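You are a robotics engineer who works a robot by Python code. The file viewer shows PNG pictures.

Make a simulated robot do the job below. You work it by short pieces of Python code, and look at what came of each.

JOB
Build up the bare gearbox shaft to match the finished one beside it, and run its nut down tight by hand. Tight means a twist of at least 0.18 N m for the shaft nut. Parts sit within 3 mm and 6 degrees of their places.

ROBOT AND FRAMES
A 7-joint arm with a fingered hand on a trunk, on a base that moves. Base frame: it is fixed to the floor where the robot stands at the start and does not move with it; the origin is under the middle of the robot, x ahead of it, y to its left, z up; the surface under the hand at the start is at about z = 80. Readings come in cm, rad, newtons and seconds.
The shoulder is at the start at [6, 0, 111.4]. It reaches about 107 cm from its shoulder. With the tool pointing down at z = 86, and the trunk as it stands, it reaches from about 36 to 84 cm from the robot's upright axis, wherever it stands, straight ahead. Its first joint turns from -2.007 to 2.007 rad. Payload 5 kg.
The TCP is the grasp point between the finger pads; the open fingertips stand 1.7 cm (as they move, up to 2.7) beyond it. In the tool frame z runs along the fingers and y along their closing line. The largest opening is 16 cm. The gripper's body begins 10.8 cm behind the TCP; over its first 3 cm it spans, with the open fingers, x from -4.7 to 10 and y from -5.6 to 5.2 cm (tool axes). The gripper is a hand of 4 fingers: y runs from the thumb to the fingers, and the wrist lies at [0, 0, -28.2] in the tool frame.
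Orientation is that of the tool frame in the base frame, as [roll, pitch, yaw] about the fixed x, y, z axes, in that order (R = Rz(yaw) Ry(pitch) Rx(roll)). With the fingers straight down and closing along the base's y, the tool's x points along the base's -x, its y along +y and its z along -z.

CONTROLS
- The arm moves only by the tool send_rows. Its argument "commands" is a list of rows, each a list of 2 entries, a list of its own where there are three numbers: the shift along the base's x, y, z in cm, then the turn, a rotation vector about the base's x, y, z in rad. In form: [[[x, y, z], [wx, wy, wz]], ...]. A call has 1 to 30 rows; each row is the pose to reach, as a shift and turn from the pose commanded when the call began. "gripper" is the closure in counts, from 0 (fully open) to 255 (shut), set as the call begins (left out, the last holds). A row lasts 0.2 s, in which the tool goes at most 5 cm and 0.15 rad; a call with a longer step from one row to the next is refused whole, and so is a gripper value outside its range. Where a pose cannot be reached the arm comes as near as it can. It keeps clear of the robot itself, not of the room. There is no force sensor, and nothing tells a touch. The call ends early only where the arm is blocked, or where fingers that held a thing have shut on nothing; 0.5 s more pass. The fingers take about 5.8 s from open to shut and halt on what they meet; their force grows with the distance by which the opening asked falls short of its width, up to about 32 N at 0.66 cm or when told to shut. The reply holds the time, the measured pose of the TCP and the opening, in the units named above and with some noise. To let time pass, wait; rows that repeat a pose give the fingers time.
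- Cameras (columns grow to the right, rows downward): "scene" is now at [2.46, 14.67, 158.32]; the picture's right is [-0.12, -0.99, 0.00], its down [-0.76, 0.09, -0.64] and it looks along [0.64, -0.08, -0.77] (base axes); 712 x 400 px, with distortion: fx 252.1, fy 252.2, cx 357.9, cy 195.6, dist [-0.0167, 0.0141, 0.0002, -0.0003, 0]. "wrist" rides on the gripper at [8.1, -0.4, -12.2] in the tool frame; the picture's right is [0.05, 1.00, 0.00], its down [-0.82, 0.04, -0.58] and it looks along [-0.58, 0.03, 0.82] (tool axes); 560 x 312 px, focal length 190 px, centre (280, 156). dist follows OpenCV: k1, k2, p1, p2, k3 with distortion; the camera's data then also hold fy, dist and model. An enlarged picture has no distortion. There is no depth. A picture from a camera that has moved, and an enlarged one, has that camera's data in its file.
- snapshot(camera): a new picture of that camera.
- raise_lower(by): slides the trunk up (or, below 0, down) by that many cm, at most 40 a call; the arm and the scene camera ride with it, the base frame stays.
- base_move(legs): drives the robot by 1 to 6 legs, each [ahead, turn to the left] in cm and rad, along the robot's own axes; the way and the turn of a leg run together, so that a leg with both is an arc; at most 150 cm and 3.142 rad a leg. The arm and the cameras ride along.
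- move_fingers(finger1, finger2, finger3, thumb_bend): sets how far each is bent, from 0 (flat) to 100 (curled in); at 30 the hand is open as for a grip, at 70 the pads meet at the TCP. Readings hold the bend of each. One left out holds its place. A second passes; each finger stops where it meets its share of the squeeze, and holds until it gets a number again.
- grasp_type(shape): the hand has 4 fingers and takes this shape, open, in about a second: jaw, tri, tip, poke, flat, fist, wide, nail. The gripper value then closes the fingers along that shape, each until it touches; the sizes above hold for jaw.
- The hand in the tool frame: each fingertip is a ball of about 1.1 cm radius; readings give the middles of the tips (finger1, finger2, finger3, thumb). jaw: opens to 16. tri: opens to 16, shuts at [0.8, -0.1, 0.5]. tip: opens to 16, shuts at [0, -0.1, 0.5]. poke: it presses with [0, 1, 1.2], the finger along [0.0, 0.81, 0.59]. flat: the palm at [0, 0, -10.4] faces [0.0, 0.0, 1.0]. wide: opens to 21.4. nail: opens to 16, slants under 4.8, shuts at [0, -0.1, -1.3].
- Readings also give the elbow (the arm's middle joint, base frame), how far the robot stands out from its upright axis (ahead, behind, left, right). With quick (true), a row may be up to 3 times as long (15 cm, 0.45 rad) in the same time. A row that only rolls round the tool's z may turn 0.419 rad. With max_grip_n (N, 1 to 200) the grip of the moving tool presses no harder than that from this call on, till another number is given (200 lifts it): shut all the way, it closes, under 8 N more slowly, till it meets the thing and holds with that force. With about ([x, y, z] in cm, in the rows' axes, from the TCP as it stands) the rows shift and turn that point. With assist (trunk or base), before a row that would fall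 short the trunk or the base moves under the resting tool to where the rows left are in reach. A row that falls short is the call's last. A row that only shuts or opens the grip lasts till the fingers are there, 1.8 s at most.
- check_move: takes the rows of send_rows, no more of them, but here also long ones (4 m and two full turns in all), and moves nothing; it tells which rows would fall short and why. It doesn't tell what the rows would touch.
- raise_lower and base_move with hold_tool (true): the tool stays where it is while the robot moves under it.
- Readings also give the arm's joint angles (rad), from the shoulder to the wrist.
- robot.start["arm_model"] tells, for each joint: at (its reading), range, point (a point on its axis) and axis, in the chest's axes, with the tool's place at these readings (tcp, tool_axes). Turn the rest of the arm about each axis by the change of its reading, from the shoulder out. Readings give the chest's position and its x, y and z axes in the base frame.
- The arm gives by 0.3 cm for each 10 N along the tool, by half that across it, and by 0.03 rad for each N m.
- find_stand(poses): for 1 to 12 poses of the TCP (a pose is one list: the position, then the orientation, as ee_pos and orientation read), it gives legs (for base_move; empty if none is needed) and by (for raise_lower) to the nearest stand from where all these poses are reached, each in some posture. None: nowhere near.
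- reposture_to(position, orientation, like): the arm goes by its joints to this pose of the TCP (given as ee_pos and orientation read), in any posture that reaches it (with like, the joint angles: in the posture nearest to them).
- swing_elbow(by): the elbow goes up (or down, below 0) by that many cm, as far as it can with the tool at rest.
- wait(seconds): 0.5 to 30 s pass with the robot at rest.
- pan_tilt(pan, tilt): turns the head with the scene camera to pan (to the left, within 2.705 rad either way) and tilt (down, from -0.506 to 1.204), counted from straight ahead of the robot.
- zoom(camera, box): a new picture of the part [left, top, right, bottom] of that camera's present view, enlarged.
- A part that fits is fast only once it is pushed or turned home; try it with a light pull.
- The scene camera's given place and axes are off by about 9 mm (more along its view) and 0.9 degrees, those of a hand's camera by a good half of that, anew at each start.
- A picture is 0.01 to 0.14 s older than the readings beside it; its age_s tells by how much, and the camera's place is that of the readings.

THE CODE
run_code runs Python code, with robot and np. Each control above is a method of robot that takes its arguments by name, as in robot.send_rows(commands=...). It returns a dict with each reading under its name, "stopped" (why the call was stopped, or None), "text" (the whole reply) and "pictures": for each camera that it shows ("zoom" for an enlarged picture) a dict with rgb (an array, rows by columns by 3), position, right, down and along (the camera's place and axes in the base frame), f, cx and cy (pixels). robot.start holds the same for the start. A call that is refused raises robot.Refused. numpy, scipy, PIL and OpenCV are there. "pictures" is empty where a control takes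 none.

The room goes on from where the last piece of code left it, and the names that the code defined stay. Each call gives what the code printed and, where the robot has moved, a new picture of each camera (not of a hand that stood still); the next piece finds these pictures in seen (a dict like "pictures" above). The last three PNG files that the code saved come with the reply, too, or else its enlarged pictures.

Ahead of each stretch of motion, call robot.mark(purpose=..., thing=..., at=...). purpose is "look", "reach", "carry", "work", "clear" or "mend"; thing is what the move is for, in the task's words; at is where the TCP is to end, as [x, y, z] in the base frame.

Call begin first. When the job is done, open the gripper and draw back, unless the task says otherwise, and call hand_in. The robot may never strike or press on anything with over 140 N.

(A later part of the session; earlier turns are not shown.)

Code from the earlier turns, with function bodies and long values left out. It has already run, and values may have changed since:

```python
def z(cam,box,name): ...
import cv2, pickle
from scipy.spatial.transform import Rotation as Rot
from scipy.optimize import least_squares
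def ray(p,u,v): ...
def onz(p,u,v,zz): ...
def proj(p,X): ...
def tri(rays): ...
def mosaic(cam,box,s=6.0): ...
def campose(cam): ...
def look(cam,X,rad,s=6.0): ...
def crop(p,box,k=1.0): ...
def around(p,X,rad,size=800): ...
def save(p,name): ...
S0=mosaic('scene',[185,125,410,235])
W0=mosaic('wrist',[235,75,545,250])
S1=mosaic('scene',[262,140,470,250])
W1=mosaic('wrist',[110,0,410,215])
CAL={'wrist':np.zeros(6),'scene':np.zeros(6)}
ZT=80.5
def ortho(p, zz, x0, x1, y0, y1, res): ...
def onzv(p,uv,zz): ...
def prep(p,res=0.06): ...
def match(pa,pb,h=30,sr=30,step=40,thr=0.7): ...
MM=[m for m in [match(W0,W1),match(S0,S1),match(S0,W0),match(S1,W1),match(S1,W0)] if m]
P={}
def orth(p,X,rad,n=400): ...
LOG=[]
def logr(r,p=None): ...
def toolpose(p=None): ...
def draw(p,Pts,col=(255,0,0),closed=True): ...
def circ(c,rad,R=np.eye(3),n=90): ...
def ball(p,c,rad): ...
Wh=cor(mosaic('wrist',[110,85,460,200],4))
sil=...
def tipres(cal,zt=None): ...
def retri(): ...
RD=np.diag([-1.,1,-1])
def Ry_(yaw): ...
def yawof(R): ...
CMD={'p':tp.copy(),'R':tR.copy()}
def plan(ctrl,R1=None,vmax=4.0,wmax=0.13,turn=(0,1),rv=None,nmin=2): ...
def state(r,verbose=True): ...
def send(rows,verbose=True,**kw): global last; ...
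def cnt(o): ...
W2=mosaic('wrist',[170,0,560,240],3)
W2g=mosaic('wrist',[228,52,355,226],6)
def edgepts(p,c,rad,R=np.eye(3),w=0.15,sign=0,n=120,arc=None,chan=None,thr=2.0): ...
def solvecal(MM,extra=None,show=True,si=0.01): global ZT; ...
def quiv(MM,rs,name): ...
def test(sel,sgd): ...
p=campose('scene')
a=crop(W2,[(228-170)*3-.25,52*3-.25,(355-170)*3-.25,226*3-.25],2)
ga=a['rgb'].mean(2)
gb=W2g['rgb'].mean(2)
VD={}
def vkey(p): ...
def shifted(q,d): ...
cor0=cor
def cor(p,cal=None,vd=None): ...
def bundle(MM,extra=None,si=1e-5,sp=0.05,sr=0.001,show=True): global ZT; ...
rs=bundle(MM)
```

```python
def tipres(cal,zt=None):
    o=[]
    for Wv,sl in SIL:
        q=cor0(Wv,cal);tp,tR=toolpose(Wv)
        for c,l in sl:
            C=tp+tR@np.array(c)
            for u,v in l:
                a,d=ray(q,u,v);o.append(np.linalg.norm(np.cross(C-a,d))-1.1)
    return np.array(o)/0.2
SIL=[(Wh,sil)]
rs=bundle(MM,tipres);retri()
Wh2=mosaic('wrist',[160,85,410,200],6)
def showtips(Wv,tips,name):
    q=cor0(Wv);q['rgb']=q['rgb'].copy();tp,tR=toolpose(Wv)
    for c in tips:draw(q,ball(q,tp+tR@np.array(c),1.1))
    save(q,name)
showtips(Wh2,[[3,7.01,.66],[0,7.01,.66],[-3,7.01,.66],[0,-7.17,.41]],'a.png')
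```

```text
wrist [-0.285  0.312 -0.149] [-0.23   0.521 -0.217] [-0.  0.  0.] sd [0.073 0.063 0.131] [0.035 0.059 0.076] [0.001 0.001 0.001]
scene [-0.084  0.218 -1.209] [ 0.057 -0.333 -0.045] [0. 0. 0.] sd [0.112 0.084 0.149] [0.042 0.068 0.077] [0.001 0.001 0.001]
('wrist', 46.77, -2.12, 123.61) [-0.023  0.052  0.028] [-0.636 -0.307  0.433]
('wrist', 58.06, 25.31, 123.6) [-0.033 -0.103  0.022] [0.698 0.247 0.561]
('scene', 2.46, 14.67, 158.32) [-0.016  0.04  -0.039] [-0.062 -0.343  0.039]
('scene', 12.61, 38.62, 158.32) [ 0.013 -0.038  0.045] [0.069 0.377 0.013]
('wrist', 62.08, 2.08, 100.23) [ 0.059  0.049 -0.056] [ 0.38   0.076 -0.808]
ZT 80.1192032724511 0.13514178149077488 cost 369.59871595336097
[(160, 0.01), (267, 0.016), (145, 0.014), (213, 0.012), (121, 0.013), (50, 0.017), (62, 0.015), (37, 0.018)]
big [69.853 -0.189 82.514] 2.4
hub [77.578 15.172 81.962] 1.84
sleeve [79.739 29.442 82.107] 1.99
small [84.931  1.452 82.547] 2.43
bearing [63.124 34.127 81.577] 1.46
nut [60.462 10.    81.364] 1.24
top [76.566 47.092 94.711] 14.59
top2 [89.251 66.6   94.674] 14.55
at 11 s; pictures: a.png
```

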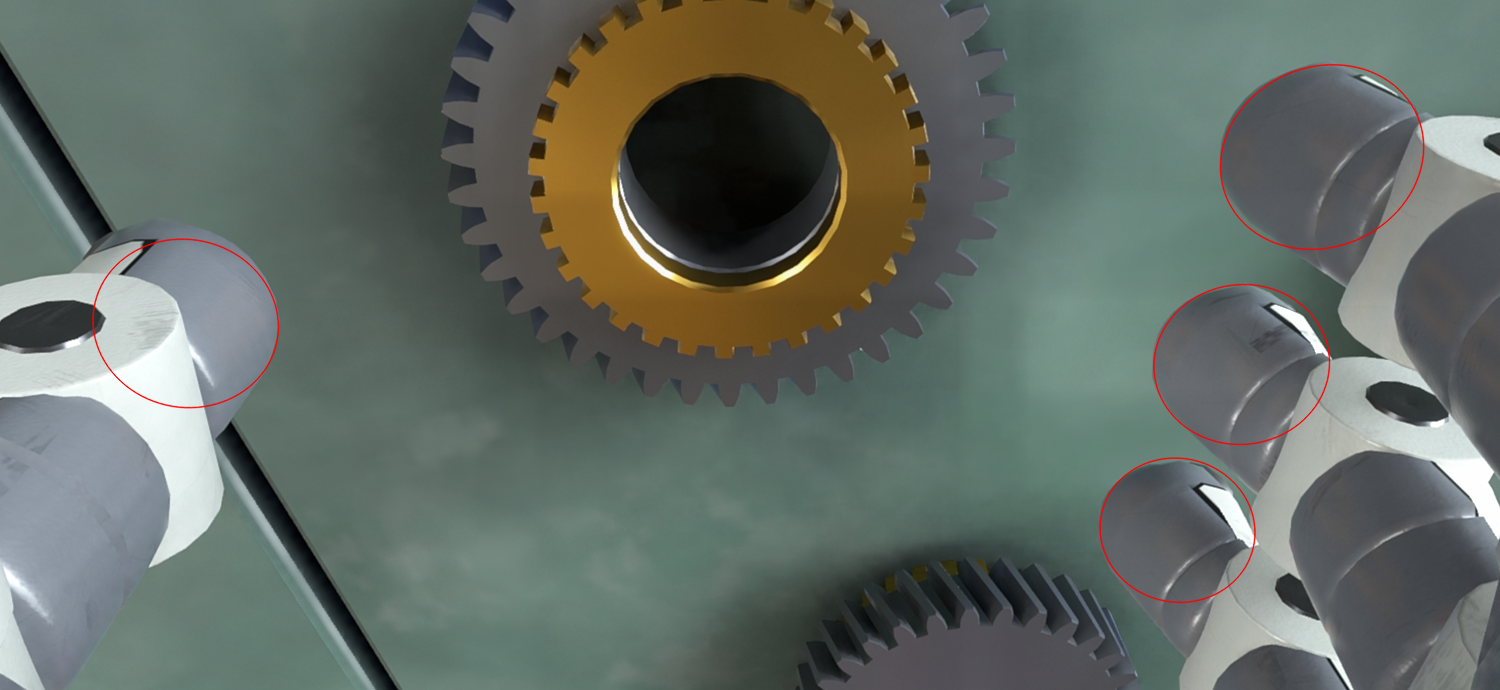

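```python
sil2=[([3,7.01,.66],[(1220,165),(1232,118),(1262,85),(1320,65),(1228,205)]),([0,7.01,.66],[(1154,365),(1165,325),(1195,295),(1240,285),(1165,405)]),([-3,7.01,.66],[(1100,528),(1112,490),(1140,467),(1175,461),(1110,565)]),([0,-7.17,.41],[(278,325),(268,275),(240,243),(200,225),(160,221),(120,229),(268,368)])]
SIL=[(Wh,sil),(Wh2,sil2)]
def tipres(cal,zt=None):
    o=[]
    for Wv,sl in SIL:
        q=cor0(Wv,cal);tp,tR=toolpose(Wv)
        for c,l in sl:
            C=tp+tR@np.array(c)
            for u,v in l:
                a,d=ray(q,u,v);o.append(np.linalg.norm(np.cross(C-a,d))-(1.1 if c[1]>0 else 1.3))
    return np.array(o)/0.12
rs=bundle(MM,tipres);retri();print(tipres(CAL)*.12)
q=cor(W2);q0=cor0(W2);tp,tR=toolpose(W2)
print('gear in tool',tR.T@(P['big']-(q['position']-q0['position'])-tp))
```

```text
wrist [-0.211  0.287  0.02 ] [-0.231  0.529 -0.229] [-0.  0.  0.] sd [0.034 0.029 0.069] [0.035 0.056 0.07 ] [0.001 0.001 0.001]
scene [-0.153  0.268 -1.072] [ 0.058 -0.342 -0.056] [0. 0. 0.] sd [0.097 0.061 0.116] [0.042 0.065 0.073] [0.001 0.001 0.001]
('wrist', 46.77, -2.12, 123.61) [-0.018  0.038  0.032] [-0.653 -0.308  0.417]
('wrist', 58.06, 25.31, 123.6) [-0.025 -0.109  0.025] [0.683 0.236 0.554]
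('scene', 2.46, 14.67, 158.32) [-0.018  0.038 -0.039] [-0.063 -0.341  0.037]
('scene', 12.61, 38.62, 158.32) [ 0.014 -0.035  0.044] [0.07  0.375 0.017]
('wrist', 62.08, 2.08, 100.23) [ 0.047  0.068 -0.061] [ 0.39   0.092 -0.804]
ZT 79.95380355485209 0.0855447066883122 cost 368.33139558365934
[(160, 0.01), (267, 0.016), (145, 0.014), (213, 0.012), (121, 0.013), (50, 0.017), (62, 0.015), (37, 0.018)]
big [69.939 -0.12  82.35 ] 2.4
hub [77.663 15.249 81.797] 1.84
sleeve [79.822 29.525 81.942] 1.99
small [85.023  1.525 82.383] 2.43
bearing [63.199 34.207 81.412] 1.46
nut [60.542 10.071 81.199] 1.25
top [76.643 47.18  94.55 ] 14.6
top2 [89.329 66.699 94.513] 14.56
[-0.025  0.048  0.048 -0.011 -0.01  -0.05  -0.011 -0.005 -0.033 -0.027 -0.026 -0.028 -0.062  0.021  0.034  0.073  0.054  0.047  0.001  0.017  0.015 -0.025
  0.023 -0.017  0.006  0.028 -0.007 -0.02  -0.023 -0.005 -0.001 -0.021 -0.027 -0.067  0.004  0.03   0.022  0.021  0.037 -0.064]
gear in tool [0.088 0.063 5.557]
at 11 s; pictures: none, as the robot has not moved
```

```python
G=P['big'];tgt=[G[0]+0.03,G[1]-0.03,81.83]
robot.mark(purpose='reach',thing='big gear',at=tgt)
r=send(plan([tgt],vmax=2.2))
Z=[[0,0,0],[0,0,0]]
r=send([Z],gripper=255)
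Wg=mosaic('wrist',[170,65,400,240],4);showtips(Wg,r['fingertips'],'a.png')
```

```text
t 12.6 stopped None | tcp [69.895 -0.261 81.818] err [-0.074 -0.111 -0.012] yaw -0.3485 z-axis [ 0.002 -0.    -1.   ] rot err mrad [-0.105 -2.487  1.533]
  open 11.87 bend [40.0, 40.0, 40.0, 41.0] tips [[3.05, 7.02, 0.68], [0.05, 6.95, 0.66], [-2.95, 7.07, 0.66], [0.0, -7.17, 0.41]]
  q [0.468, 0.75, -0.059, 1.676, -0.155, 0.834, -1.922] chest [11.28, 23.8, 111.31] elbow [44.18, 12.79, 137.03]
t 15.0 stopped None | tcp [69.886 -0.356 81.865] err [-0.084 -0.205  0.035] yaw -0.3483 z-axis [ 0.005  0.002 -1.   ] rot err mrad [ 1.848 -4.518  1.708]
  open 8.58 bend [50.0, 46.0, 50.0, 49.0] tips [[3.03, 5.07, 0.54], [0.01, 5.86, 0.58], [-3.03, 5.07, 0.65], [-0.01, -5.62, 0.4]]
  q [0.471, 0.749, -0.056, 1.677, -0.152, 0.833, -1.925] chest [11.28, 23.8, 111.31] elbow [44.03, 13.04, 137.24]
at 15 s; pictures: scene, wrist, a.png
```

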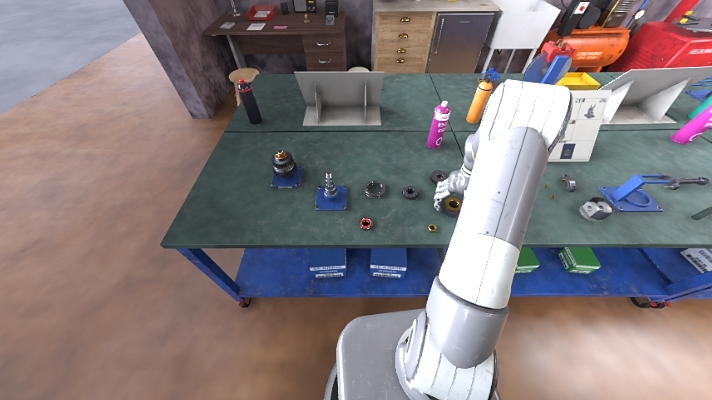

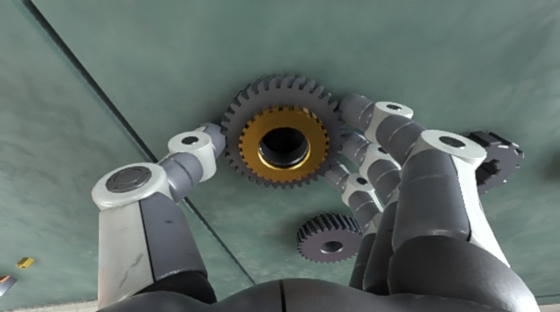

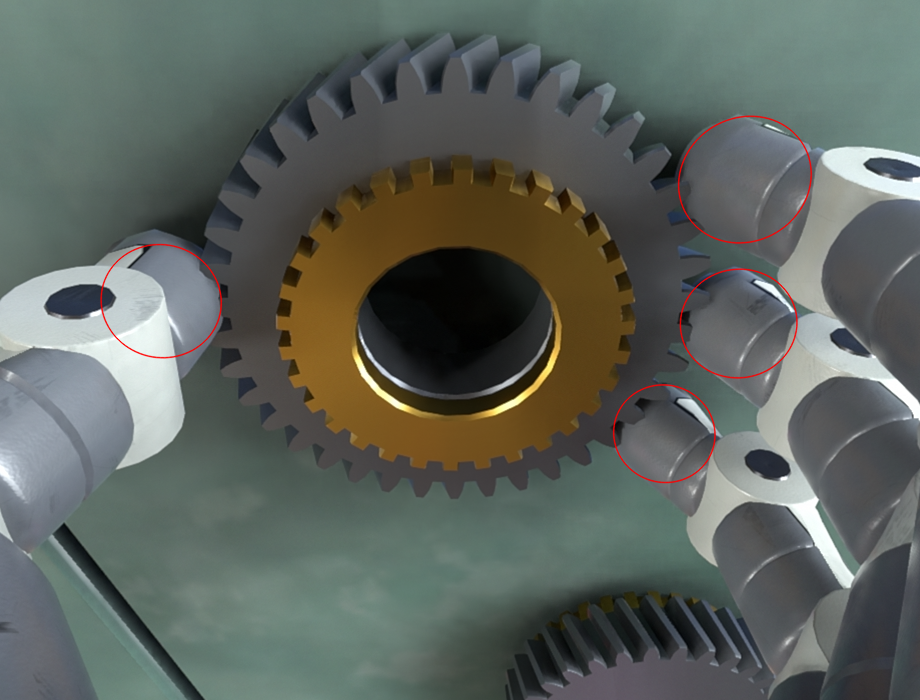

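```python
T=P['top'].copy();c=CMD['p'].copy()
rows=plan([[c[0],c[1],99],[73,20,102],[T[0],T[1]-2,101],[T[0],T[1],97.6]])
print(len(rows),robot.check_move(commands=rows)['text'])
robot.mark(purpose='carry',thing='big gear',at=[T[0],T[1],86.5])
r=send(rows)
W3=mosaic('wrist',[60,0,500,230],3);W3g=mosaic('wrist',[215,65,350,200],6);S3=look('scene',T-[0,0,3],11)
save(W3,'a.png');save(W3g,'b.png');save(around(S3,T-[0,0,2],10),'c.png')
```

```text
18 every row is in reach
fingertips at the last pose, as now bent (base frame): [[75.5, 53.1, 97.0], [78.6, 52.8, 97.0], [81.1, 51.0, 97.0], [74.7, 42.0, 97.2]]
time: 16.7
ee_pos: [71.21, 8.43, 95.45]
orientation: [3.141, 0.003, 2.793]
opening: 3.44
shape: jaw
bend: [61.0, 58.0, 61.0, 63.0]
fingertips: [[3.0, 2.83, 0.56], [-0.05, 3.45, 0.6], [-3.0, 2.77, 0.55], [0.03, -2.7, 0.37]]
joint angles: [0.298, 0.501, -0.08, 1.695, -0.253, 1.108, -1.841]
elbow: [38.75, 19.13, 143.76]
joints allow a turn about the tool's z of: [6.283, -1.571]
trunk travel left (down, up): [-72.3, 26.7]
robot x, y, heading: [11.15, 23.51, 0.075]
stands out: [65.7, 30.2, 34.5, 34.5]
chest position: [11.28, 23.76, 111.33]
chest axes: [[0.9971, 0.076, 0.0], [-0.076, 0.9971, 0.0005], [0.0001, -0.0005, 1.0]]
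head pan, tilt: [-0.117, 0.874]
stopped in row 7: the held thing left the tool; the commanded pose is now the measured one
t 16.7 stopped stopped in row 7: the held thing left the tool; the commanded pose is now the measured one | tcp [71.272  8.48  95.608] err [ -5.371 -38.7    -1.992] yaw -0.3487 z-axis [ 0.002 -0.    -1.   ] rot err mrad [-0.01  -2.173  1.314]
  open 3.44 bend [61.0, 58.0, 61.0, 63.0] tips [[3.0, 2.83, 0.56], [-0.05, 3.45, 0.6], [-3.0, 2.77, 0.55], [0.03, -2.7, 0.37]]
  q [0.298, 0.501, -0.08, 1.695, -0.253, 1.108, -1.841] chest [11.28, 23.76, 111.33] elbow [38.75, 19.13, 143.76]
at 18 s; pictures: scene, wrist, a.png, b.png, c.png
```

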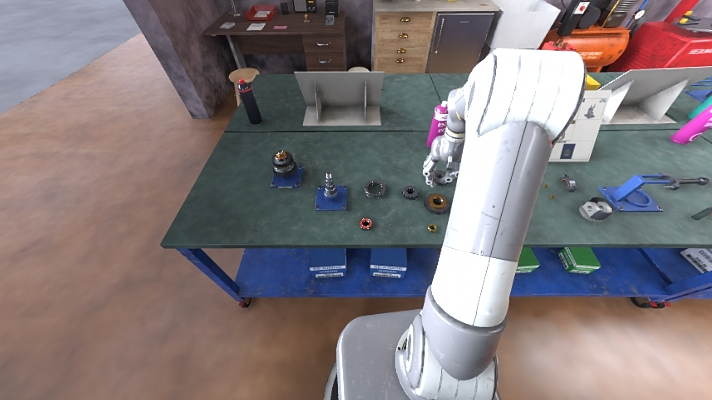

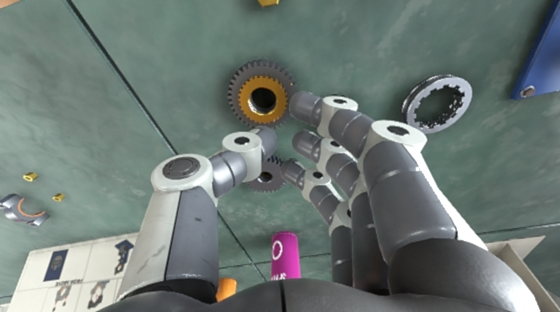

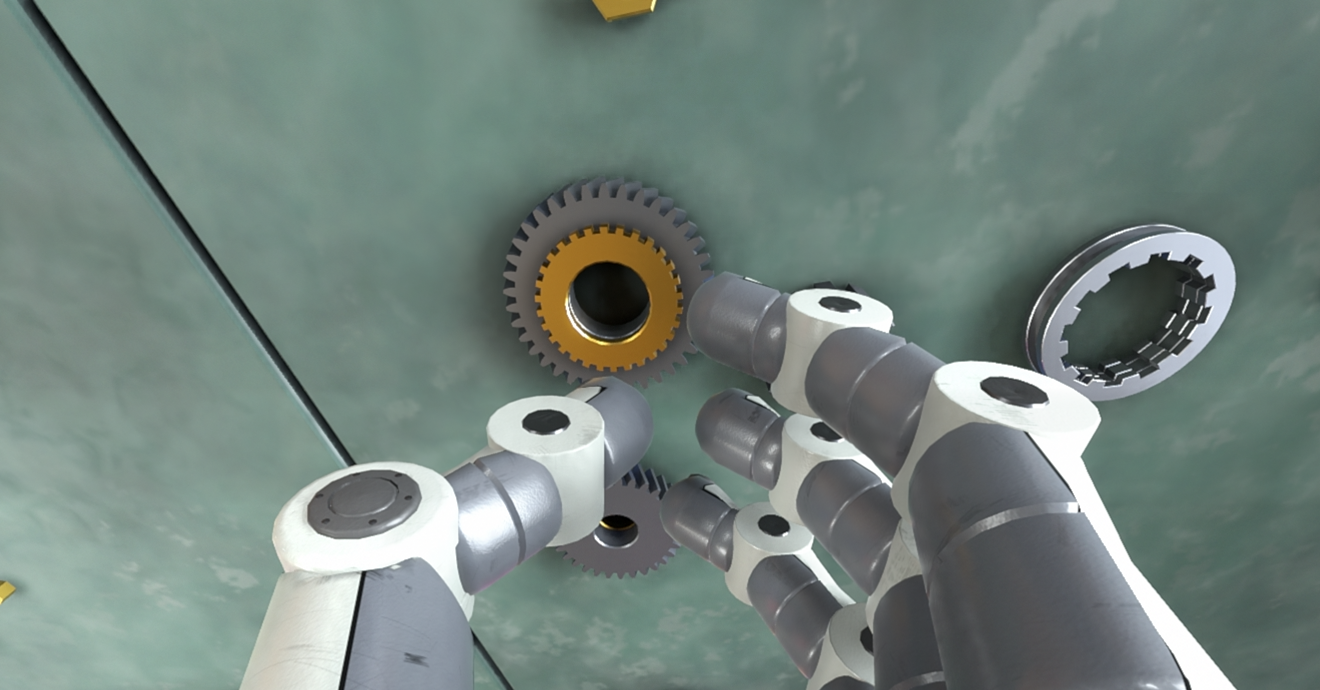

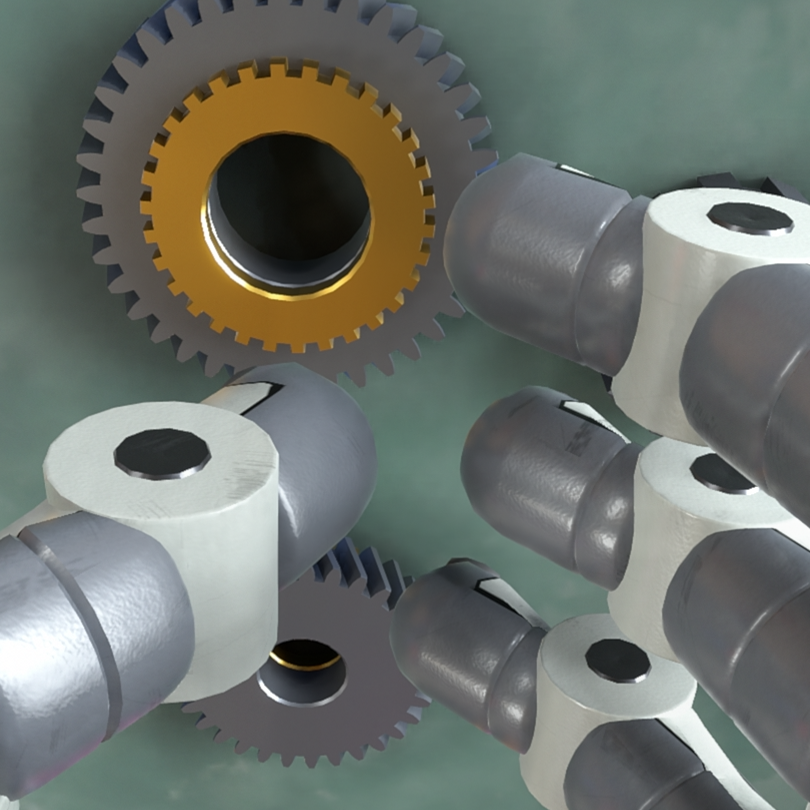

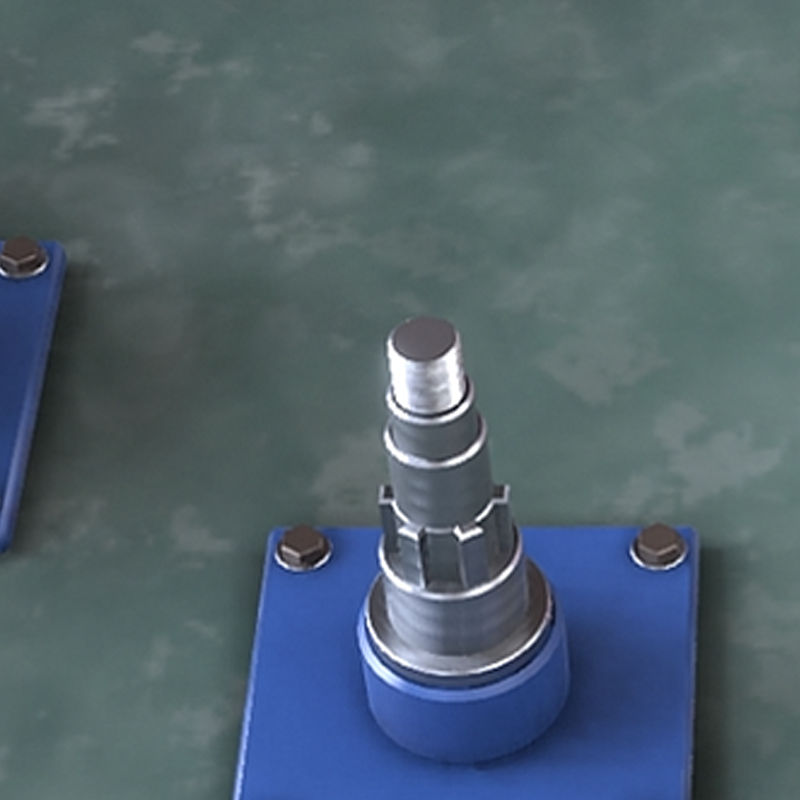

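```python
tp,tR=toolpose();CMD['p']=(tp+np.array(last['ee_pos']))/2;CMD['R']=tR.copy()
def send(rows,verbose=True,**kw):
    global last
    last=r=robot.send_rows(commands=rows,**kw)
    CMD['p']=CMD['p']+np.array(rows[-1][0]);CMD['R']=Rot.from_rotvec(rows[-1][1]).as_matrix()@CMD['R']
    if r['stopped']:
        print(r['text']);tp,tR=toolpose();CMD['p']=tp.copy();CMD['R']=tR.copy()
    state(r,verbose)
    if r['stopped']:raise RuntimeError(r['stopped'])
    return r
from scipy.ndimage import gaussian_filter1d
def toolcam(p):
    # camera in a hand frame H: origin TCP, axes = tool axes turned so that z is up (x ahead at yaw 0)
    q=cor0(p);tp,tR=toolpose(p);M=(tR@RD).T
    q=dict(q);q.update(position=M@(q['position']-tp),right=M@q['right'],down=M@q['down'],along=M@q['along']);return q
def seg(a,b,step=0.06,trim=0.03):
    a=np.array(a,float);b=np.array(b,float);L=np.linalg.norm(b-a);t=(b-a)/L
    s=np.linspace(trim,L-trim,max(2,int(L/step)));return np.hstack([a+np.outer(s,t),np.tile(t,(len(s),1))])
def ring(rad,zz,a0=0,a1=360,step=0.06):
    a=np.radians(np.linspace(a0,a1,max(2,int(np.radians(a1-a0)*rad/step))))
    return np.stack([rad*np.cos(a),rad*np.sin(a),a*0+zz,-np.sin(a),np.cos(a),a*0],1)
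def teeth(n,ri,ro,hi,ho,zz,ph=0,root=True,tip=True):
    o=[];pol=lambda r_,a:[r_*np.cos(np.radians(a)),r_*np.sin(np.radians(a)),zz]
    for k in range(n):
        a=ph+360*k/n
        o+=[seg(pol(ri,a-hi),pol(ro,a-ho)),seg(pol(ro,a+ho),pol(ri,a+hi))]
        if tip:o.append(seg(pol(ro,a-ho),pol(ro,a+ho)))
        if root:o.append(ring(ri,zz,a+hi+1,a+360/n-hi-1))
    return np.vstack(o)
def poseR(x):return Rot.from_rotvec([x[3],x[4],0]).as_matrix()@Rot.from_euler('z',x[5]).as_matrix()
def place(M,x):
    R=poseR(x);return M[:,:3]@R.T+x[:3],M[:,3:6]@R.T
def search(p,X,Tn,w,thr=2.0):
    if '_g' not in p or p['_g'].shape!=p['rgb'].shape:p['_g']=cv2.GaussianBlur(np.sqrt(p['rgb'].astype(np.float32))*16,(0,0),1.0)
    uv=proj(p,X);t=proj(p,X+Tn*0.01)-uv;t/=np.linalg.norm(t,axis=1)[:,None];nn=np.stack([t[:,1],-t[:,0]],1)
    W=max(2.0,w*p['f']/np.mean((X-p['position'])@p['along']));s=np.arange(-W-2,W+2.01,0.25)
    Q=(uv[:,None]+nn[:,None]*s[None,:,None]).astype(np.float32)
    I=cv2.remap(p['_g'],Q[...,0],Q[...,1],cv2.INTER_CUBIC,borderMode=cv2.BORDER_REPLICATE)
    d=np.linalg.norm(gaussian_filter1d(I,2,axis=1,order=1,mode='nearest'),axis=2)*4/1.73
    pk=(d>=np.roll(d,1,1))&(d>=np.roll(d,-1,1))&(np.abs(s)<=W)
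    sc=np.where(pk,np.sqrt(d)*np.exp(-0.5*(s/W)**2),0);k=sc.argmax(1);i=np.arange(len(X))
    h,ww=p['rgb'].shape[:2]
    ok=(sc[i,k]>0)&(d[i,k]>thr)&(uv[:,0]>3)&(uv[:,1]>3)&(uv[:,0]<ww-3)&(uv[:,1]<h-3)
    return Q[i,k].astype(float),nn,ok
def fit(views,M,x0,free=(0,1,2,3,4,5),ws=(0.15,0.1,0.06,0.04,0.03),thr=2.0,show=True,mask=None):
    x=np.array(x0,float);free=list(free);mk=(lambda x:M(x[6:])) if callable(M) else (lambda x:M)
    for w in ws:
        X,Tn=place(mk(x),x);obs=[search(p,X,Tn,w,thr) for p in views]
        if mask:obs=[(q,n,ok&mask(p,X)) for p,(q,n,ok) in zip(views,obs)]
        def fn(y):
            xx=x.copy();xx[free]=y;X,_=place(mk(xx),xx)
            return np.concatenate([((proj(p,X[ok])-q[ok])*n[ok]).sum(1) for p,(q,n,ok) in zip(views,obs)])
        s=least_squares(fn,x[free],loss='cauchy',f_scale=max(0.7,w*12));x[free]=s.x
    if show:print('fit',x[:3],'tilt deg',np.degrees(x[3:5]),'ang %.2f'%np.degrees(x[5]),x[6:],'n',len(s.fun),'med px %.2f'%np.median(np.abs(s.fun)))
    return x
def over(p,M,x,rad,size=900):
    q=around(p,x[:3],rad,size);X,_=place(M(x[6:]) if callable(M) else M,x)
    for u in proj(q,X):cv2.circle(q['rgb'],tuple(np.round(u*16).astype(int).tolist()),12,(255,0,0),-1,cv2.LINE_AA,4)
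    return q['rgb']
def harm(p,X,rad,nmax=50):
    uv=proj(p,circ(X,rad,n=1440)).astype(np.float32)
    I=cv2.remap(p['rgb'].astype(np.float32),uv[None,:,0],uv[None,:,1],cv2.INTER_LINEAR)[0]
    return I
cW2g=cor(W2g);G=P['big']
I=harm(cW2g,G,3.22);F=np.fft.fft(I[:,0]-I[:,2]);n=np.abs(F[10:60]).argmax()+10;print(n,np.degrees(-np.angle(F[n]))/n)
I=harm(cW2g,G-[0,0,.6],4.7);F=np.fft.fft(I[:,0]-I[:,1]);n2=np.abs(F[10:60]).argmax()+10;print(n2,np.degrees(-np.angle(F[n2]))/n2)
save(orth(cW2g,G,5,1000),'a.png');save(orth(cW2g,G-[0,0,.6],5,1000),'b.png');save(look('scene',[72,12,81],18),'c.png')
```

```text
30 -5.496919759114584
38 3.025378578587582
at 18 s; pictures: a.png, b.png, c.png
```

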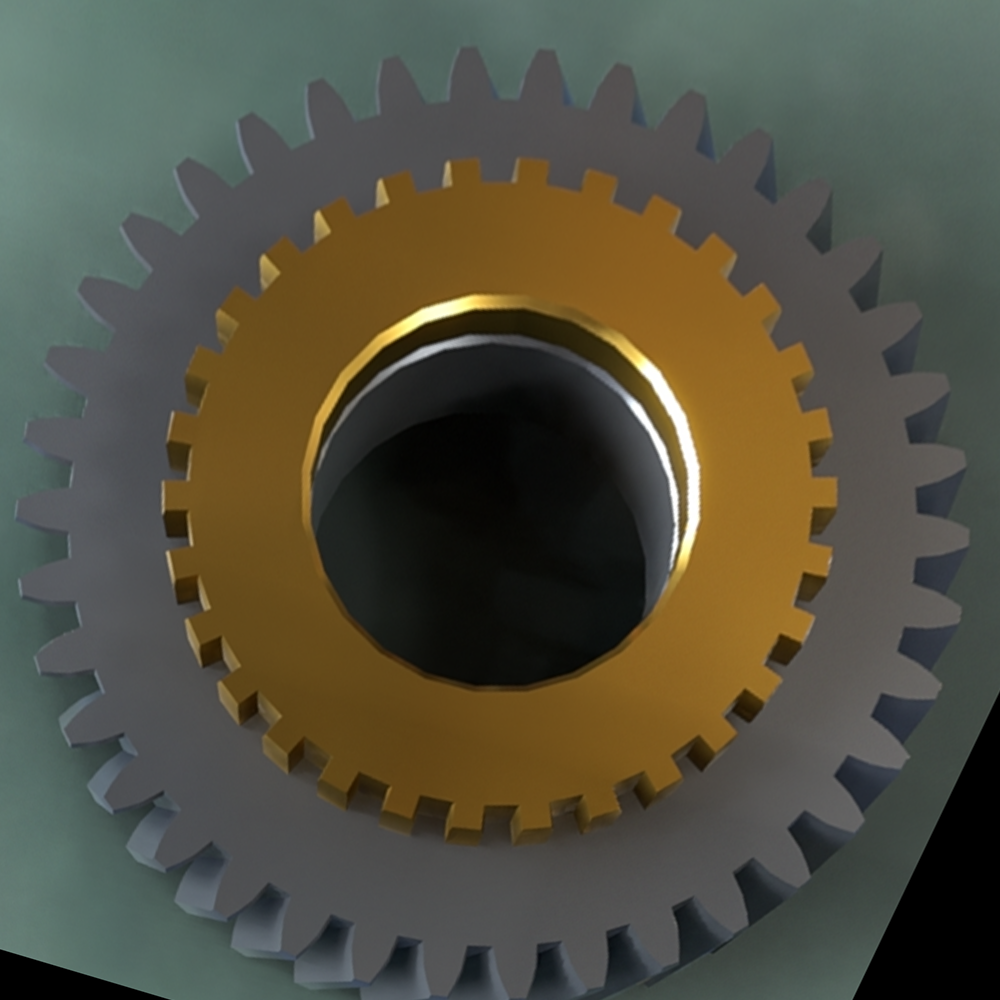

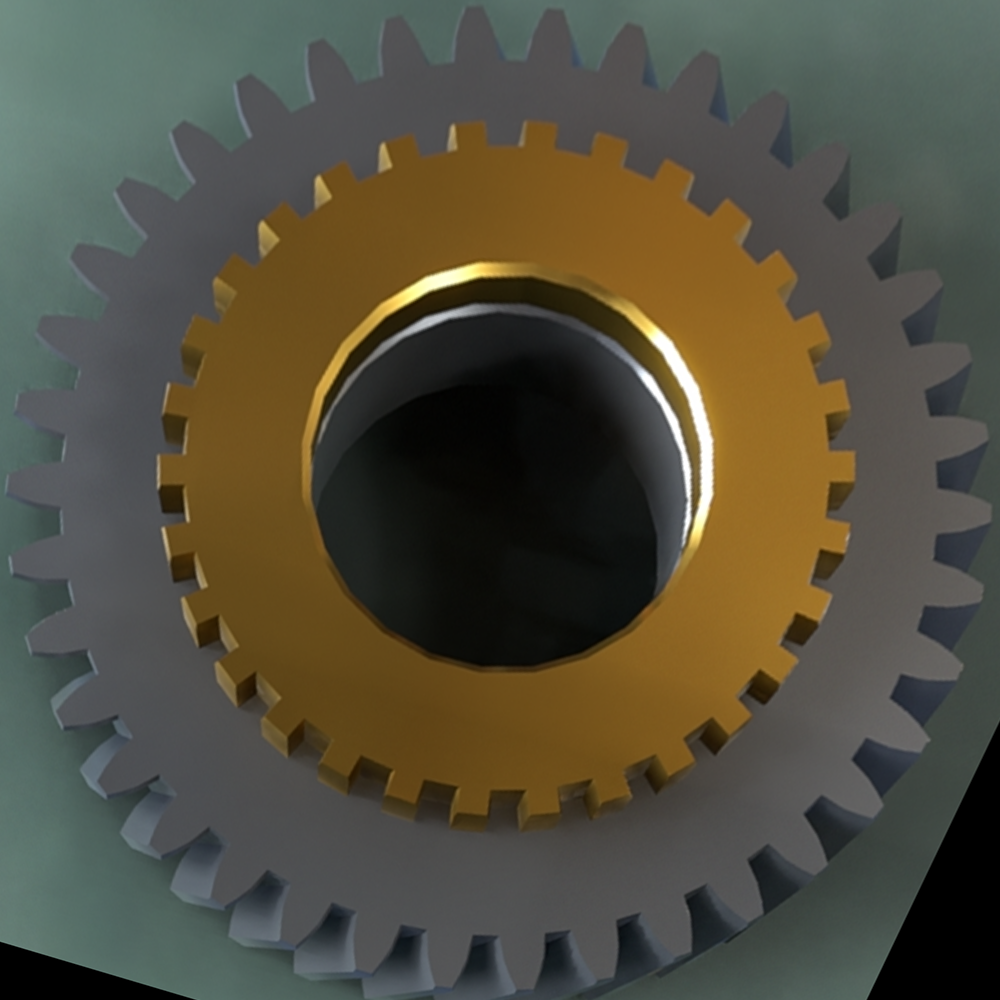

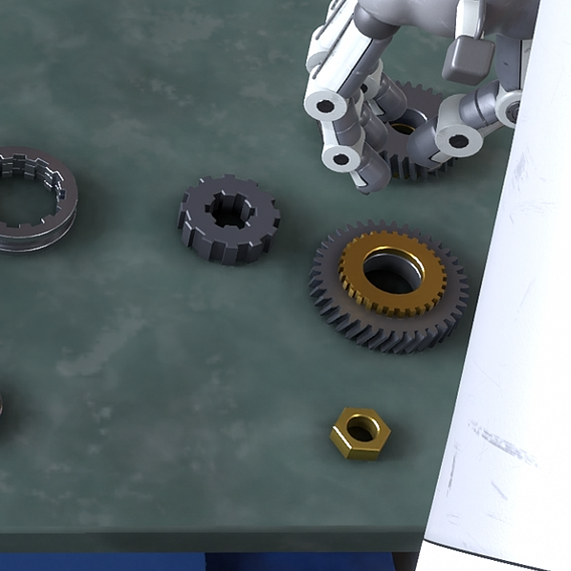

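```python
def bigM(k):
    return np.vstack([teeth(30,k[0],k[1],2.7,2.7,0)[:0],TM(30,k[0],k[1],2.7,2.7,0),TM(38,4.55,4.9,2.7,1.25,k[2],np.degrees(k[3]),root=False)])
def TM(n,ri,ro,hi,ho,zz,ph=0,root=True,tip=True,m=3):
    # fixed point count
    o=[];pol=lambda r_,a:np.array([r_*np.cos(np.radians(a)),r_*np.sin(np.radians(a)),zz])
    def sg(a,b):
        t=(b-a)/np.linalg.norm(b-a);return [np.r_[a+(b-a)*u,t] for u in np.linspace(.2,.8,m)]
    for k in range(n):
        a=ph+360*k/n
        o+=sg(pol(ri,a-hi),pol(ro,a-ho))+sg(pol(ro,a+ho),pol(ri,a+hi))
        if tip:o+=sg(pol(ro,a-ho),pol(ro,a+ho))
        if root:o+=sg(pol(ri,a+hi),pol(ri,a+360/n-hi))
    return np.array(o)
bigM=lambda k:np.vstack([TM(30,k[0],k[1],2.7,2.7,0),TM(38,4.55,4.92,2.7,1.25,k[2],np.degrees(k[3]),root=False)])
x=fit([cW2g,cor(W0),cor(W1)],bigM,np.r_[G+[.06,0,0],0,0,np.radians(-5.5),3.12,3.37,-.6,np.radians(8.5)],free=[0,1,2,5,6,7,8,9],ws=(.08,.06,.04,.03),thr=1.5)
MB=bigM(x[6:]);xb0=x[:6]
def scan(views,M,x0,n,free,**kw):
    best=None
    for a in np.linspace(0,2*np.pi/n,12,endpoint=False):
        x=np.array(x0,float);x[5]+=a;X,Tn=place(M,x);sc=sum(search(p,X,Tn,0.04,3)[2].sum() for p in views)
        if best is None or sc>best[0]:best=(sc,x)
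    return fit(views,M,best[1],free,**kw)
tW=toolcam(Wg);xg=fit([tW],MB,[0,.15,.5,0,0,xb0[5]+.348],thr=1.5);save(over(tW,MB,xg,6),'a.png')
def localize(W,refs=None,show=True):
    ms=[m for m in (match(W,b,step=20) for b in (refs or (W0,W1,S1))) if m]
    k=vkey(W);tg=[onzv(cor(b),ub,ZT) for a,b,ua,ub in ms];q0=cor0(W)
    def res(d):
        q=shifted(q0,d);return np.concatenate([(onzv(q,m[2],ZT)-t)[:,:2].ravel() for m,t in zip(ms,tg)])
    def fn(d):
        e=res(d)/.02;return np.r_[np.sign(e)*np.sqrt(np.log1p(e**2)),d/np.r_[[.06]*3,[.001]*3]]
    d=least_squares(lambda d:np.r_[res(d)/.05,d/np.r_[[.06]*3,[.001]*3]],np.zeros(6),loss='soft_l1',x_scale=[.06]*3+[.001]*3).x
    d=least_squares(fn,d,x_scale=[.06]*3+[.001]*3).x;VD[k]=d
    if show:print('loc',d[:3],d[3:]*1e3,'n',len(res(d))//2,'med',np.median(np.abs(res(d))).round(3))
    return ms
M3=localize(W3);c3=cor(W3);g=onz(c3,609,302,ZT+2.4)
xn=scan([c3],MB[:360],np.r_[g,0,0,0],30,(0,1,2,5));save(over(c3,MB[:360],xn,6),'b.png')
```

```text
fit [70.002 -0.122 82.353] tilt deg [0. 0.] ang -5.74 [ 3.123  3.366 -0.679  0.152] n 2027 med px 0.46
fit [0.011 0.119 0.531] tilt deg [-0.266  0.227] ang 14.20 [] n 653 med px 0.26
loc [ 0.047 -0.034  0.011] [0.328 1.287 0.712] n 517 med 0.006
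fit [71.706  5.802 82.484] tilt deg [0. 0.] ang 8.48 [] n 358 med px 0.24
at 18 s; pictures: a.png, b.png
```

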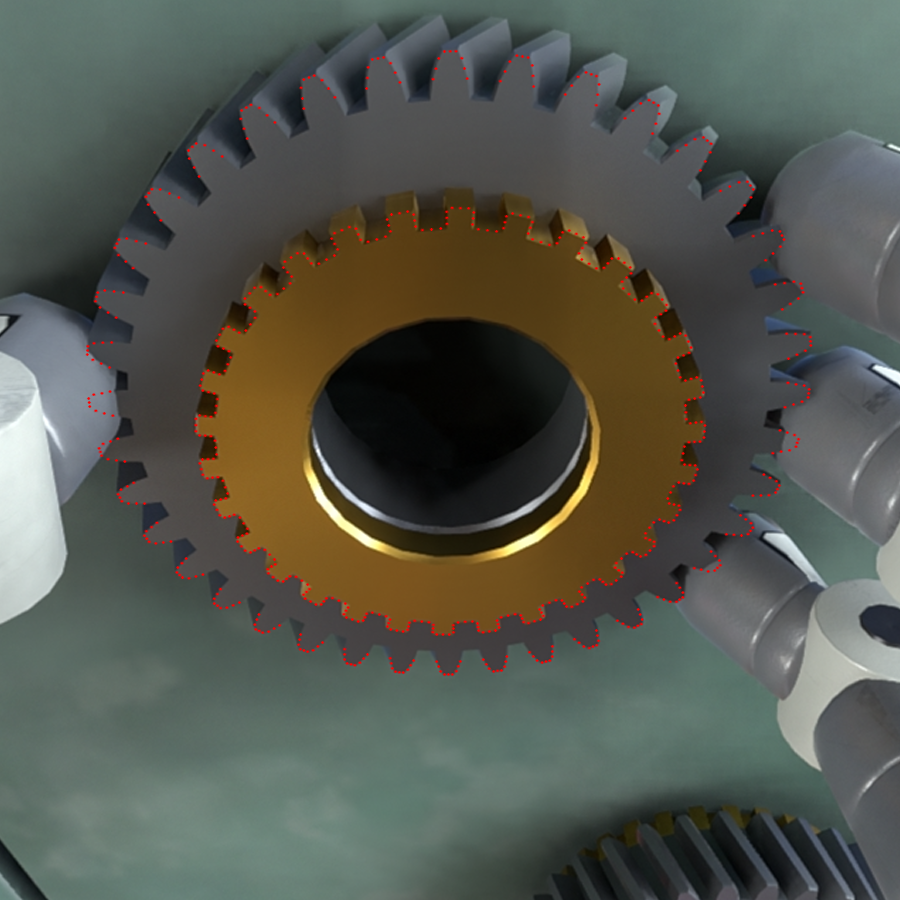

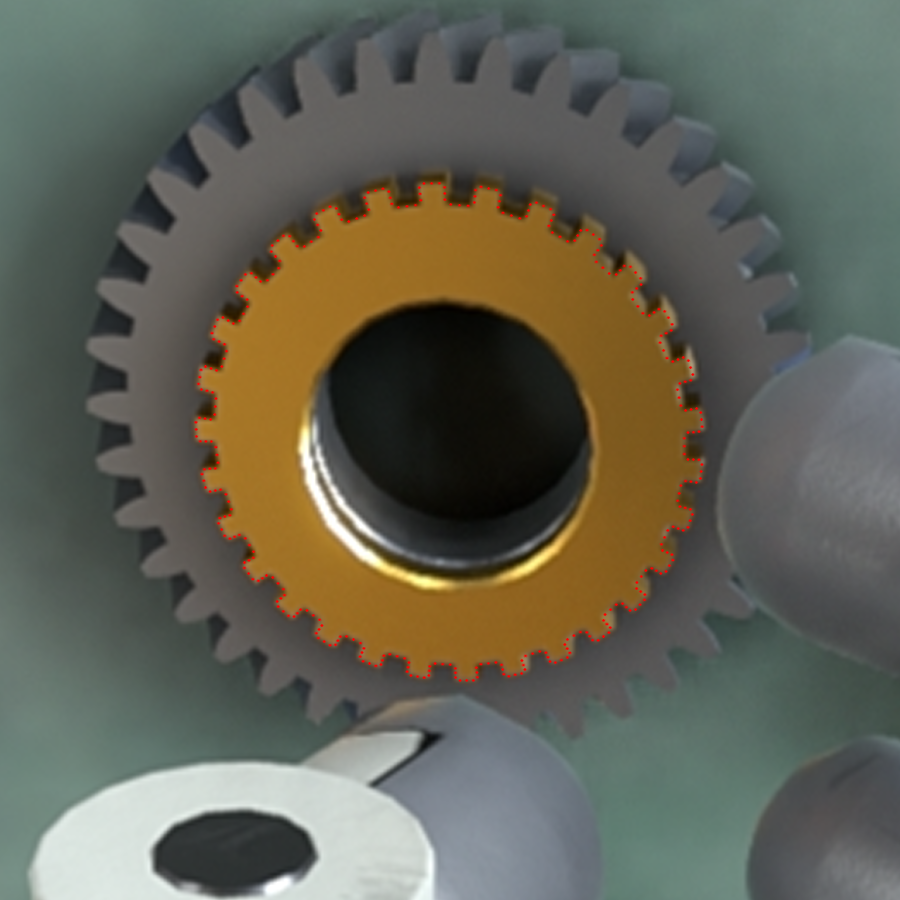

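```python
xn=fit([c3],MB[:360],np.r_[xn[:2],ZT+2.43,xn[3:]],(0,1,5));G=xn[:3]
robot.mark(purpose='mend',thing='big gear',at=[G[0],G[1],81.6])
rows=plan([[G[0],G[1],92],[G[0],G[1],85.3]],Ry_(0.4),vmax=0.75);print(len(rows))
r=send(rows,gripper=cnt(11.6))
W4=mosaic('wrist',[60,0,560,230],3);M4=localize(W4)
W4g=mosaic('wrist',[220,50,345,190],6);t4=toolcam(W4g)
def toH(x,W):
    q=cor(W);t=toolcam(W);A=np.stack([q['right'],q['down'],q['along']],1);B=np.stack([t['right'],t['down'],t['along']],1);R=B@A.T
    return pose6(R@(x[:3]-q['position'])+t['position'],R@poseR(x))
def toW(x,W):
    q=cor(W);t=toolcam(W);A=np.stack([q['right'],q['down'],q['along']],1);B=np.stack([t['right'],t['down'],t['along']],1);R=A@B.T
    return pose6(R@(np.array(x[:3])-t['position'])+q['position'],R@poseR(x))
def pose6(p,R):
    zz=R[:,2];ax=np.cross([0,0,1],zz);s=np.linalg.norm(ax);rv=ax*(np.arcsin(s)/s if s>1e-9 else 1)
    Rz=Rot.from_rotvec(rv).as_matrix().T@R;return np.r_[p,rv[:2],np.arctan2(Rz[1,0],Rz[0,0])]
xh=fit([t4],MB[:360],toH(xn,W4),(0,1,2,5));print('true tcp',toW(np.zeros(6),W4),'gear',toW(xh,W4))
save(W4,'a.png')
```

```text
fit [71.736  5.779 82.384] tilt deg [0. 0.] ang 8.47 [] n 358 med px 0.25
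18
t 21.8 stopped None | tcp [71.694  5.753 85.354] err [-0.043 -0.026  0.054] yaw 0.3964 z-axis [ 0.003 -0.001 -1.   ] rot err mrad [-1.376 -2.902 -3.626]
  open 11.22 bend [41.0, 41.0, 41.0, 42.0] tips [[2.99, 6.81, 0.63], [0.06, 6.72, 0.54], [-2.99, 6.78, 0.59], [-0.01, -7.08, 0.35]]
  q [0.473, 0.679, 0.094, 1.696, -0.325, 0.894, -2.463] chest [11.28, 23.8, 111.33] elbow [42.48, 13.94, 139.02]
loc [-0.    -0.005  0.027] [-0.239 -0.512  1.777] n 69 med 0.006
fit [ 0.044  0.023 -3.069] tilt deg [0.161 0.144] ang -14.43 [] n 346 med px 0.26
true tcp [71.693  5.757 85.384 -0.002 -0.003  0.398] gear [71.734  5.791 82.316 -0.     0.     0.146]
at 22 s; pictures: scene, wrist, a.png
```

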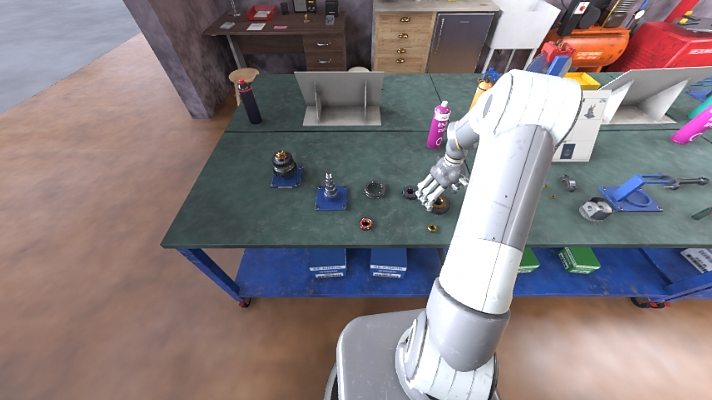

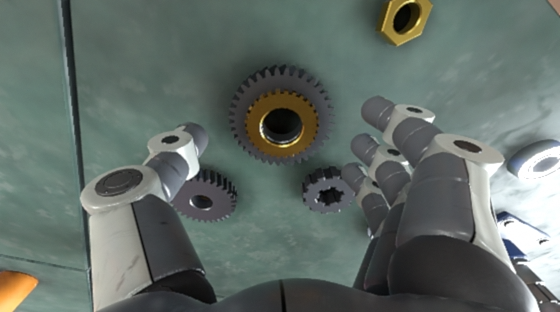

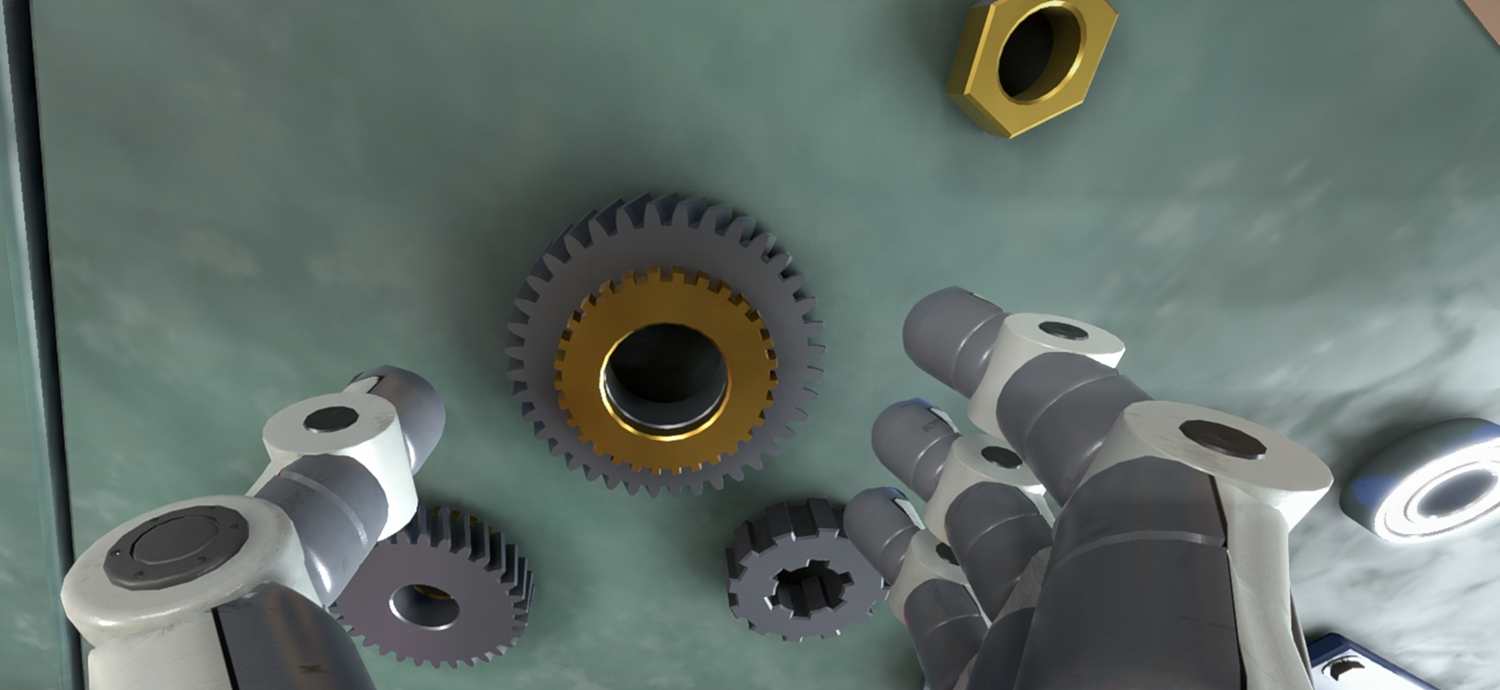

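```python
tgt=[G[0]+.04,G[1]+.03,81.5]
r=send(plan([tgt],vmax=1.5))
def inhand(M,x0,box=(215,65,350,200),free=(0,1,2,3,4,5),name='a.png',rad=6,**kw):
    global Wl
    Wl=mosaic('wrist',list(box),6);t=toolcam(Wl);x=fit([t],M,x0,free,**kw)
    if name:save(over(t,M,x,rad),name)
    return x
x1=inhand(MB[:360],np.r_[0,0,0.8,0,0,xh[5]],name=None)
r=send([Z],gripper=255)
x2=inhand(MB[:360],x1+[0,.1,0,0,0,0],rad=8)
```

```text
t 22.8 stopped None | tcp [71.933  5.782 81.707] err [ 0.157 -0.028  0.207] yaw 0.3985 z-axis [ 0.    -0.004 -1.   ] rot err mrad [-4.357 -0.258 -1.543]
  open 11.22 bend [41.0, 41.0, 41.0, 42.0] tips [[2.99, 6.81, 0.63], [0.06, 6.72, 0.54], [-2.99, 6.78, 0.59], [-0.01, -7.08, 0.35]]
  q [0.471, 0.745, 0.094, 1.691, -0.316, 0.824, -2.433] chest [11.28, 23.8, 111.34] elbow [43.79, 13.49, 136.92]
fit [-0.149 -0.069  1.066] tilt deg [1.404 3.945] ang -13.51 [] n 67 med px 0.75
t 25.2 stopped None | tcp [71.71   5.809 81.731] err [-0.066 -0.001  0.231] yaw 0.3966 z-axis [-0.002  0.005 -1.   ] rot err mrad [ 5.282  2.114 -3.429]
  open 8.59 bend [51.0, 46.0, 51.0, 48.0] tips [[2.99, 4.88, 0.6], [0.03, 5.74, 0.55], [-2.99, 4.84, 0.62], [0.02, -5.75, 0.39]]
  q [0.476, 0.747, 0.099, 1.688, -0.312, 0.831, -2.44] chest [11.26, 23.81, 111.33] elbow [44.17, 13.21, 136.94]
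fit [-0.222 -0.021  1.186] tilt deg [-0.939  5.638] ang -14.44 [] n 61 med px 0.75
at 25 s; pictures: scene, wrist, a.png
```

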